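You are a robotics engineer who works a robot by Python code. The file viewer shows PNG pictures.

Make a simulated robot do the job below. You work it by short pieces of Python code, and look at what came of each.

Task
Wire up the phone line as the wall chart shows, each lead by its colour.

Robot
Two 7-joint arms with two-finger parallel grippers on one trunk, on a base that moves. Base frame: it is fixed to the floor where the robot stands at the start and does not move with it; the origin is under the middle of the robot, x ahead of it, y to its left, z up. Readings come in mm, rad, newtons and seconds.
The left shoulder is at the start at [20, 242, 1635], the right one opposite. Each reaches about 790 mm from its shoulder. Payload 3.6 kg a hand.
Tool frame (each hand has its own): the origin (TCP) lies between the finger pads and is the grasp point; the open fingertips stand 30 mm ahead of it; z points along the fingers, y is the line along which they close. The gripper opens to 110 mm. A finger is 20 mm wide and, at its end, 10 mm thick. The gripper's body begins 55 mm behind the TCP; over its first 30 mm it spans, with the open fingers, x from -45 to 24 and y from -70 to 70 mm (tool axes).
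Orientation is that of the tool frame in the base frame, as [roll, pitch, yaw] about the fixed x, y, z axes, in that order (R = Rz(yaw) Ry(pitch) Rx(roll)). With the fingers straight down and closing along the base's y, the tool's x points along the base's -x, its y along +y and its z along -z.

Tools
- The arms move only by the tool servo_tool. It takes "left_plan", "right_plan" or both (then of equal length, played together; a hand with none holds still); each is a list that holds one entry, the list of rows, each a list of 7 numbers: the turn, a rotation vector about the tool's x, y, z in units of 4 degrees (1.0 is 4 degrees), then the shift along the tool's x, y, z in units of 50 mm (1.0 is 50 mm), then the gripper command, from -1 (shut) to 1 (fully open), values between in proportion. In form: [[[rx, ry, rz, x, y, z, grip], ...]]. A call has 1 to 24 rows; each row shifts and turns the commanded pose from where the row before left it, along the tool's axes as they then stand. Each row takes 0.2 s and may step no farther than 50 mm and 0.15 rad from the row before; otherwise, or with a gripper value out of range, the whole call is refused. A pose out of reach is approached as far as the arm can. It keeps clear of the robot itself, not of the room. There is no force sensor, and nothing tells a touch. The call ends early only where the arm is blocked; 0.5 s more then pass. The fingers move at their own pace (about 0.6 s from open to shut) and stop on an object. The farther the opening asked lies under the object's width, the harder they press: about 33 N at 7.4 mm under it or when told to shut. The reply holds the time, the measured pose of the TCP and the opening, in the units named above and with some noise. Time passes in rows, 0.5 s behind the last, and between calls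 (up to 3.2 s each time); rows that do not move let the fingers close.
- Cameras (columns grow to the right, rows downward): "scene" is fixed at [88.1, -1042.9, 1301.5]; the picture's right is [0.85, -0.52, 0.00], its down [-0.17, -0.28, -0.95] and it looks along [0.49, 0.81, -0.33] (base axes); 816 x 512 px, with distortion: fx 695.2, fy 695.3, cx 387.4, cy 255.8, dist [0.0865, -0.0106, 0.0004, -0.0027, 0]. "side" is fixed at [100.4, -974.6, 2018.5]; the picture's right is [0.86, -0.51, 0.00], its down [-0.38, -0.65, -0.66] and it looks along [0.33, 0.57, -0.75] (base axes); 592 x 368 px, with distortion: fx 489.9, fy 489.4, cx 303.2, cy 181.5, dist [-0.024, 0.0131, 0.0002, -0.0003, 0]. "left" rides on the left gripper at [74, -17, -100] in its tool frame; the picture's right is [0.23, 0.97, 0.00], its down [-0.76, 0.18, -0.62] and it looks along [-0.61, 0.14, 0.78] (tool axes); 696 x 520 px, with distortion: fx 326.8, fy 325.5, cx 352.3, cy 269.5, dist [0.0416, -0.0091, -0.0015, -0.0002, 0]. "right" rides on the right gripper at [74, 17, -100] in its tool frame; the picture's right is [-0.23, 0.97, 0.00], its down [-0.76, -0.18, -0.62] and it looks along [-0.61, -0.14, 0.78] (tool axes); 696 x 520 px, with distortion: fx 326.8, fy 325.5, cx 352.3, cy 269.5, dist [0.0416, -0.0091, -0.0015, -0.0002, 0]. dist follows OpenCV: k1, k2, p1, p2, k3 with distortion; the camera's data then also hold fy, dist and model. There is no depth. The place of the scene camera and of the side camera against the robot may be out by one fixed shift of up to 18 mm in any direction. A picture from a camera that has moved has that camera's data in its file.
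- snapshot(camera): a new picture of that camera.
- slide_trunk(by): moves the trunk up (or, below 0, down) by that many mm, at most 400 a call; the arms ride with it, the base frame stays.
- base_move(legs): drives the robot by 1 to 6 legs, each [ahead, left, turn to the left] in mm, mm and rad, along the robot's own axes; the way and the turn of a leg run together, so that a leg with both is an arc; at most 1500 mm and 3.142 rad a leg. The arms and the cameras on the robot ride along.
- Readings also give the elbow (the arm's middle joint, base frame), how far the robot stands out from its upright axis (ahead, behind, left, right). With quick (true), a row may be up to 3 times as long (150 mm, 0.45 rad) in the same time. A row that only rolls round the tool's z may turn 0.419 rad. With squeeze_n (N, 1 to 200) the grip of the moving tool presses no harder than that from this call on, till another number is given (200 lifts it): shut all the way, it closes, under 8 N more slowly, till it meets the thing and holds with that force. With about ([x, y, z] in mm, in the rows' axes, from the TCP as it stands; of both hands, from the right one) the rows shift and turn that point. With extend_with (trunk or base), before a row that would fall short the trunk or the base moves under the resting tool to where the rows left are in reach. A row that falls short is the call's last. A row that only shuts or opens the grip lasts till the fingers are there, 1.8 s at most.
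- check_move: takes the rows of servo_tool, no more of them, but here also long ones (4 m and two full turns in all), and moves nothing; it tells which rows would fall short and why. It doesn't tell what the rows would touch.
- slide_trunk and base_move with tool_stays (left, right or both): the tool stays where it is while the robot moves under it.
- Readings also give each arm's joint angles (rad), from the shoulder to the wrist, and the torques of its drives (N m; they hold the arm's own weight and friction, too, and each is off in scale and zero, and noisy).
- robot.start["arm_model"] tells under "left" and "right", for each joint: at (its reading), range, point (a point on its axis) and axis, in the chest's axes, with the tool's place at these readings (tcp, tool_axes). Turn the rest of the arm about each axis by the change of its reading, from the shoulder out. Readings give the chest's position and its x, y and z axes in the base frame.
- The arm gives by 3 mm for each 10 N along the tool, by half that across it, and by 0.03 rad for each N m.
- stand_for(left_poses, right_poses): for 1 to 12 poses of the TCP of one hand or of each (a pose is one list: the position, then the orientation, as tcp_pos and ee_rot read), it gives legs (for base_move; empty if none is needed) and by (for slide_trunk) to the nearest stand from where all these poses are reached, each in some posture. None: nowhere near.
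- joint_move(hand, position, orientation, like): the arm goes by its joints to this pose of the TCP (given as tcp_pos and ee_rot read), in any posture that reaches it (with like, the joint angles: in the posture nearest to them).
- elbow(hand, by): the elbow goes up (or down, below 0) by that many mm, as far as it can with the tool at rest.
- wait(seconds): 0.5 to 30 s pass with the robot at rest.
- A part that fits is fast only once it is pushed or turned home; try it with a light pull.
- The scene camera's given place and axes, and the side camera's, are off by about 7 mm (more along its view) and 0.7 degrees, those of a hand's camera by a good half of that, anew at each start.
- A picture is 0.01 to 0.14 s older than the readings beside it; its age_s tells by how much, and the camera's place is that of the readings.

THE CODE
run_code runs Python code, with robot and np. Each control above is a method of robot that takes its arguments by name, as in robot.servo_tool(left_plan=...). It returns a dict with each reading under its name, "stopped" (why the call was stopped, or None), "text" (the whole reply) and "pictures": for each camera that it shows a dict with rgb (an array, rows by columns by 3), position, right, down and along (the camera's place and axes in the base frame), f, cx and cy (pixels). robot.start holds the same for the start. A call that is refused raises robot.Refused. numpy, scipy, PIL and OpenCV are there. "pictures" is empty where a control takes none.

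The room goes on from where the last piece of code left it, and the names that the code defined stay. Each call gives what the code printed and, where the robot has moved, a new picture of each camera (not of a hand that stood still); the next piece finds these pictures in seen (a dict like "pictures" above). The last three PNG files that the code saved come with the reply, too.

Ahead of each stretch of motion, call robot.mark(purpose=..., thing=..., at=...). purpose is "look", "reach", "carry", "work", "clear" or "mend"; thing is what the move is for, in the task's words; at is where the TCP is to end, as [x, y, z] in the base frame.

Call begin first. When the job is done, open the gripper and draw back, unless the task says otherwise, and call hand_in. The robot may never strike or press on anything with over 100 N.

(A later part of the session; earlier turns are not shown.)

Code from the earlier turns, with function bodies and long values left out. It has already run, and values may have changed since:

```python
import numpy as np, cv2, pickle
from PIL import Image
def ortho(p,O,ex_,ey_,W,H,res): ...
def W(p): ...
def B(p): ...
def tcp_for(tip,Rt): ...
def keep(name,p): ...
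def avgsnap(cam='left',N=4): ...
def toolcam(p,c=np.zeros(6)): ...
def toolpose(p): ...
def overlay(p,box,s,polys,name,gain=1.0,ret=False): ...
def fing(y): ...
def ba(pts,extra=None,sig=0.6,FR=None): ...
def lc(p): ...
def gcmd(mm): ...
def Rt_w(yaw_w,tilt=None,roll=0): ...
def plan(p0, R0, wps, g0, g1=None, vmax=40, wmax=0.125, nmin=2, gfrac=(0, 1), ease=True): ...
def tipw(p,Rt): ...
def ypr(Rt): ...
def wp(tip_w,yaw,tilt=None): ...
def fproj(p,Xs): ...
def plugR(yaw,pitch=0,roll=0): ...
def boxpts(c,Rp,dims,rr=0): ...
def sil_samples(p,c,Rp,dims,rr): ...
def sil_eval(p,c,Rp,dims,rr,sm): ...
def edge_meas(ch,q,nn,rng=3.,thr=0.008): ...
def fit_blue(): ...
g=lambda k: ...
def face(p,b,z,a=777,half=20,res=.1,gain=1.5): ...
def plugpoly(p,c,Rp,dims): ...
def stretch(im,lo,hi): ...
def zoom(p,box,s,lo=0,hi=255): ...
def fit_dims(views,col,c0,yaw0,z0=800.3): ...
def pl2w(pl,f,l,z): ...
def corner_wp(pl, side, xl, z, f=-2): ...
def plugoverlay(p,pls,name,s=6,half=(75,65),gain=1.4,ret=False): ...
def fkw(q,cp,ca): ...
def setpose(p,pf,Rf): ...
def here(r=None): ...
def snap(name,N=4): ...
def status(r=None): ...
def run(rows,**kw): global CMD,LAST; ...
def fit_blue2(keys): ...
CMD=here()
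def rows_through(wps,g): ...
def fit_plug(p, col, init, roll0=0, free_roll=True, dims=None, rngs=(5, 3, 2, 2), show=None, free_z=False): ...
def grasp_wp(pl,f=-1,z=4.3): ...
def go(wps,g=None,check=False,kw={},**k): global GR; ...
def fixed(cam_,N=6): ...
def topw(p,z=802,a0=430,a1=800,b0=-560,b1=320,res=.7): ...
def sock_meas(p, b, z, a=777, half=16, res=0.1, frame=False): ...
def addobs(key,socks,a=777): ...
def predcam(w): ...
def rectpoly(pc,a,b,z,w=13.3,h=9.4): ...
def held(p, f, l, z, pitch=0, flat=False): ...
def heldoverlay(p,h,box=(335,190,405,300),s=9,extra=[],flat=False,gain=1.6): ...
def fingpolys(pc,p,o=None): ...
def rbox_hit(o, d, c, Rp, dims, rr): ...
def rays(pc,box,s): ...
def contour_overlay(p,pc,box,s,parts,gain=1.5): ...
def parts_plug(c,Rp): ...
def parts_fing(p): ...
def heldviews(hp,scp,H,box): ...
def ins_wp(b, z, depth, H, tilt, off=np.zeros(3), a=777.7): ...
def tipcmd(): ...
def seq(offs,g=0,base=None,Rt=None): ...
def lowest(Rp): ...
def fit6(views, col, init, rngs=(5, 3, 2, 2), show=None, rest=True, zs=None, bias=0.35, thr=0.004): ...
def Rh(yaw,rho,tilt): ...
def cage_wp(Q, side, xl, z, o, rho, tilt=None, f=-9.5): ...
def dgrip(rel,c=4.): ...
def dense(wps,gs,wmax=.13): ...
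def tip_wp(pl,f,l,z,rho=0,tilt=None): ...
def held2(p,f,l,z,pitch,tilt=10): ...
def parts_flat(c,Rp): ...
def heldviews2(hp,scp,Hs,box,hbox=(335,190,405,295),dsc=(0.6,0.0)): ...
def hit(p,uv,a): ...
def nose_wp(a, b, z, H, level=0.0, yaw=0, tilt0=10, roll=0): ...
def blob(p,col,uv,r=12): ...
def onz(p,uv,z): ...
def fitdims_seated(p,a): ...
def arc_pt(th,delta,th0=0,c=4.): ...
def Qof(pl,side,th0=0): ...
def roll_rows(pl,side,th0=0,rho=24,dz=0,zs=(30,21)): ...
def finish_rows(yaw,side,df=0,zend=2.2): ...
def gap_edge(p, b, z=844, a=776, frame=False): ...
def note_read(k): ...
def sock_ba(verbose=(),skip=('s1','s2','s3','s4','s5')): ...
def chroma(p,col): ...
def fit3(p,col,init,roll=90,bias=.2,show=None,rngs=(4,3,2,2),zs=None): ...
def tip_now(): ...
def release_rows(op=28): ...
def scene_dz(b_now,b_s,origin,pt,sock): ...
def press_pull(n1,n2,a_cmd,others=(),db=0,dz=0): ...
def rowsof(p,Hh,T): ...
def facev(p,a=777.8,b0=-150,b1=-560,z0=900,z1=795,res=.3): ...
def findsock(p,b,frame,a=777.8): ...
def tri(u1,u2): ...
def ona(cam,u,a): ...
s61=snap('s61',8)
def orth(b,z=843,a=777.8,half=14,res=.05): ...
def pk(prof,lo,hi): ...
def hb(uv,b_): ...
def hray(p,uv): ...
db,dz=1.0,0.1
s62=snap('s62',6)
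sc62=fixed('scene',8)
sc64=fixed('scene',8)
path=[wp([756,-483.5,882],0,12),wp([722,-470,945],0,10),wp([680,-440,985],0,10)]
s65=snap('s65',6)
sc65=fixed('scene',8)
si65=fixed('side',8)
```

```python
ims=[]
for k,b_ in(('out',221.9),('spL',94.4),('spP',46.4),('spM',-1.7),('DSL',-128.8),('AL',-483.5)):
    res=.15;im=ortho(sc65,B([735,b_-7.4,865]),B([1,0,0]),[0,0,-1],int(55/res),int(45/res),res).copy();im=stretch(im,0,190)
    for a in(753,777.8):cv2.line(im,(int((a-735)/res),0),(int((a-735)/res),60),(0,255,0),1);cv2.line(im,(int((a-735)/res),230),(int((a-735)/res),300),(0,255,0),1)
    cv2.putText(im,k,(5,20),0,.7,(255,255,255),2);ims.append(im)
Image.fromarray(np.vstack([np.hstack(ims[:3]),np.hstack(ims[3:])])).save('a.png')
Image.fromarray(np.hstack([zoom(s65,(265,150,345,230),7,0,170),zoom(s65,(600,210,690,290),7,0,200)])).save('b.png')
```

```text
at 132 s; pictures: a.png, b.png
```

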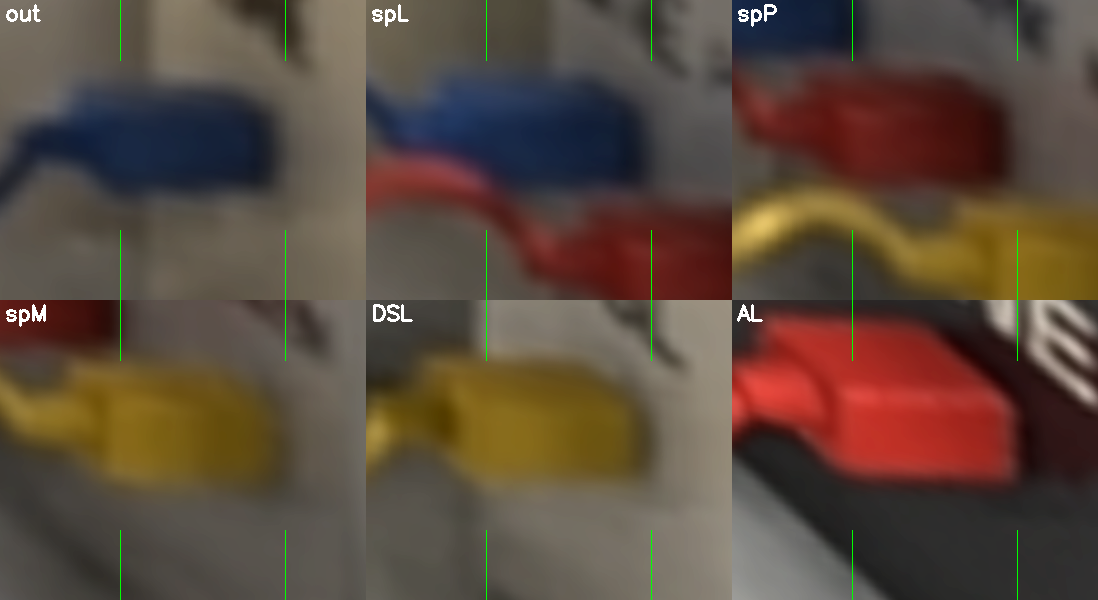

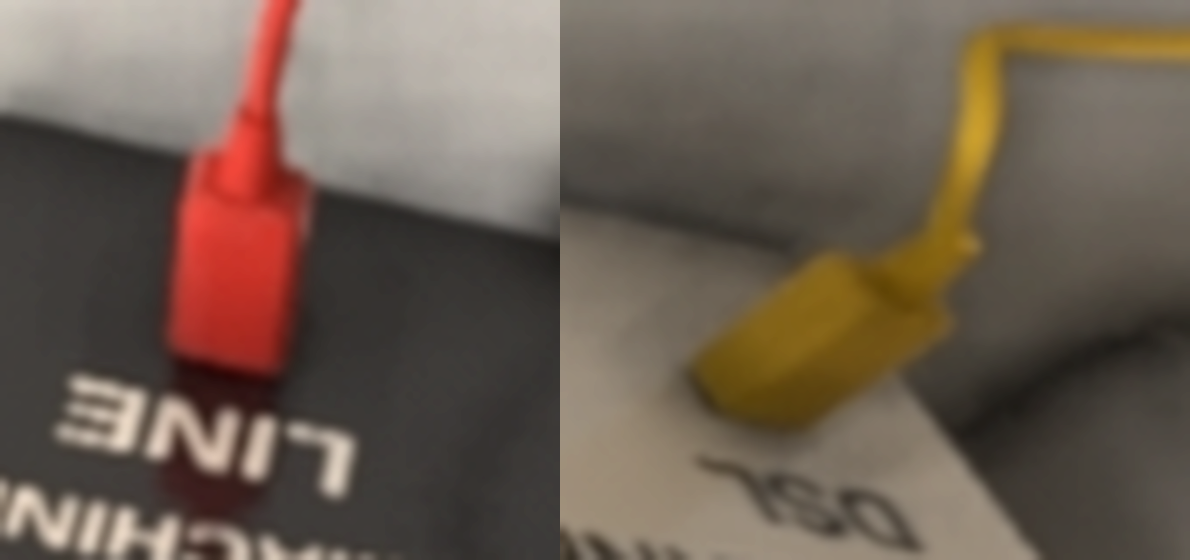

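Request:
hand_in()

```text
Handed in.
```

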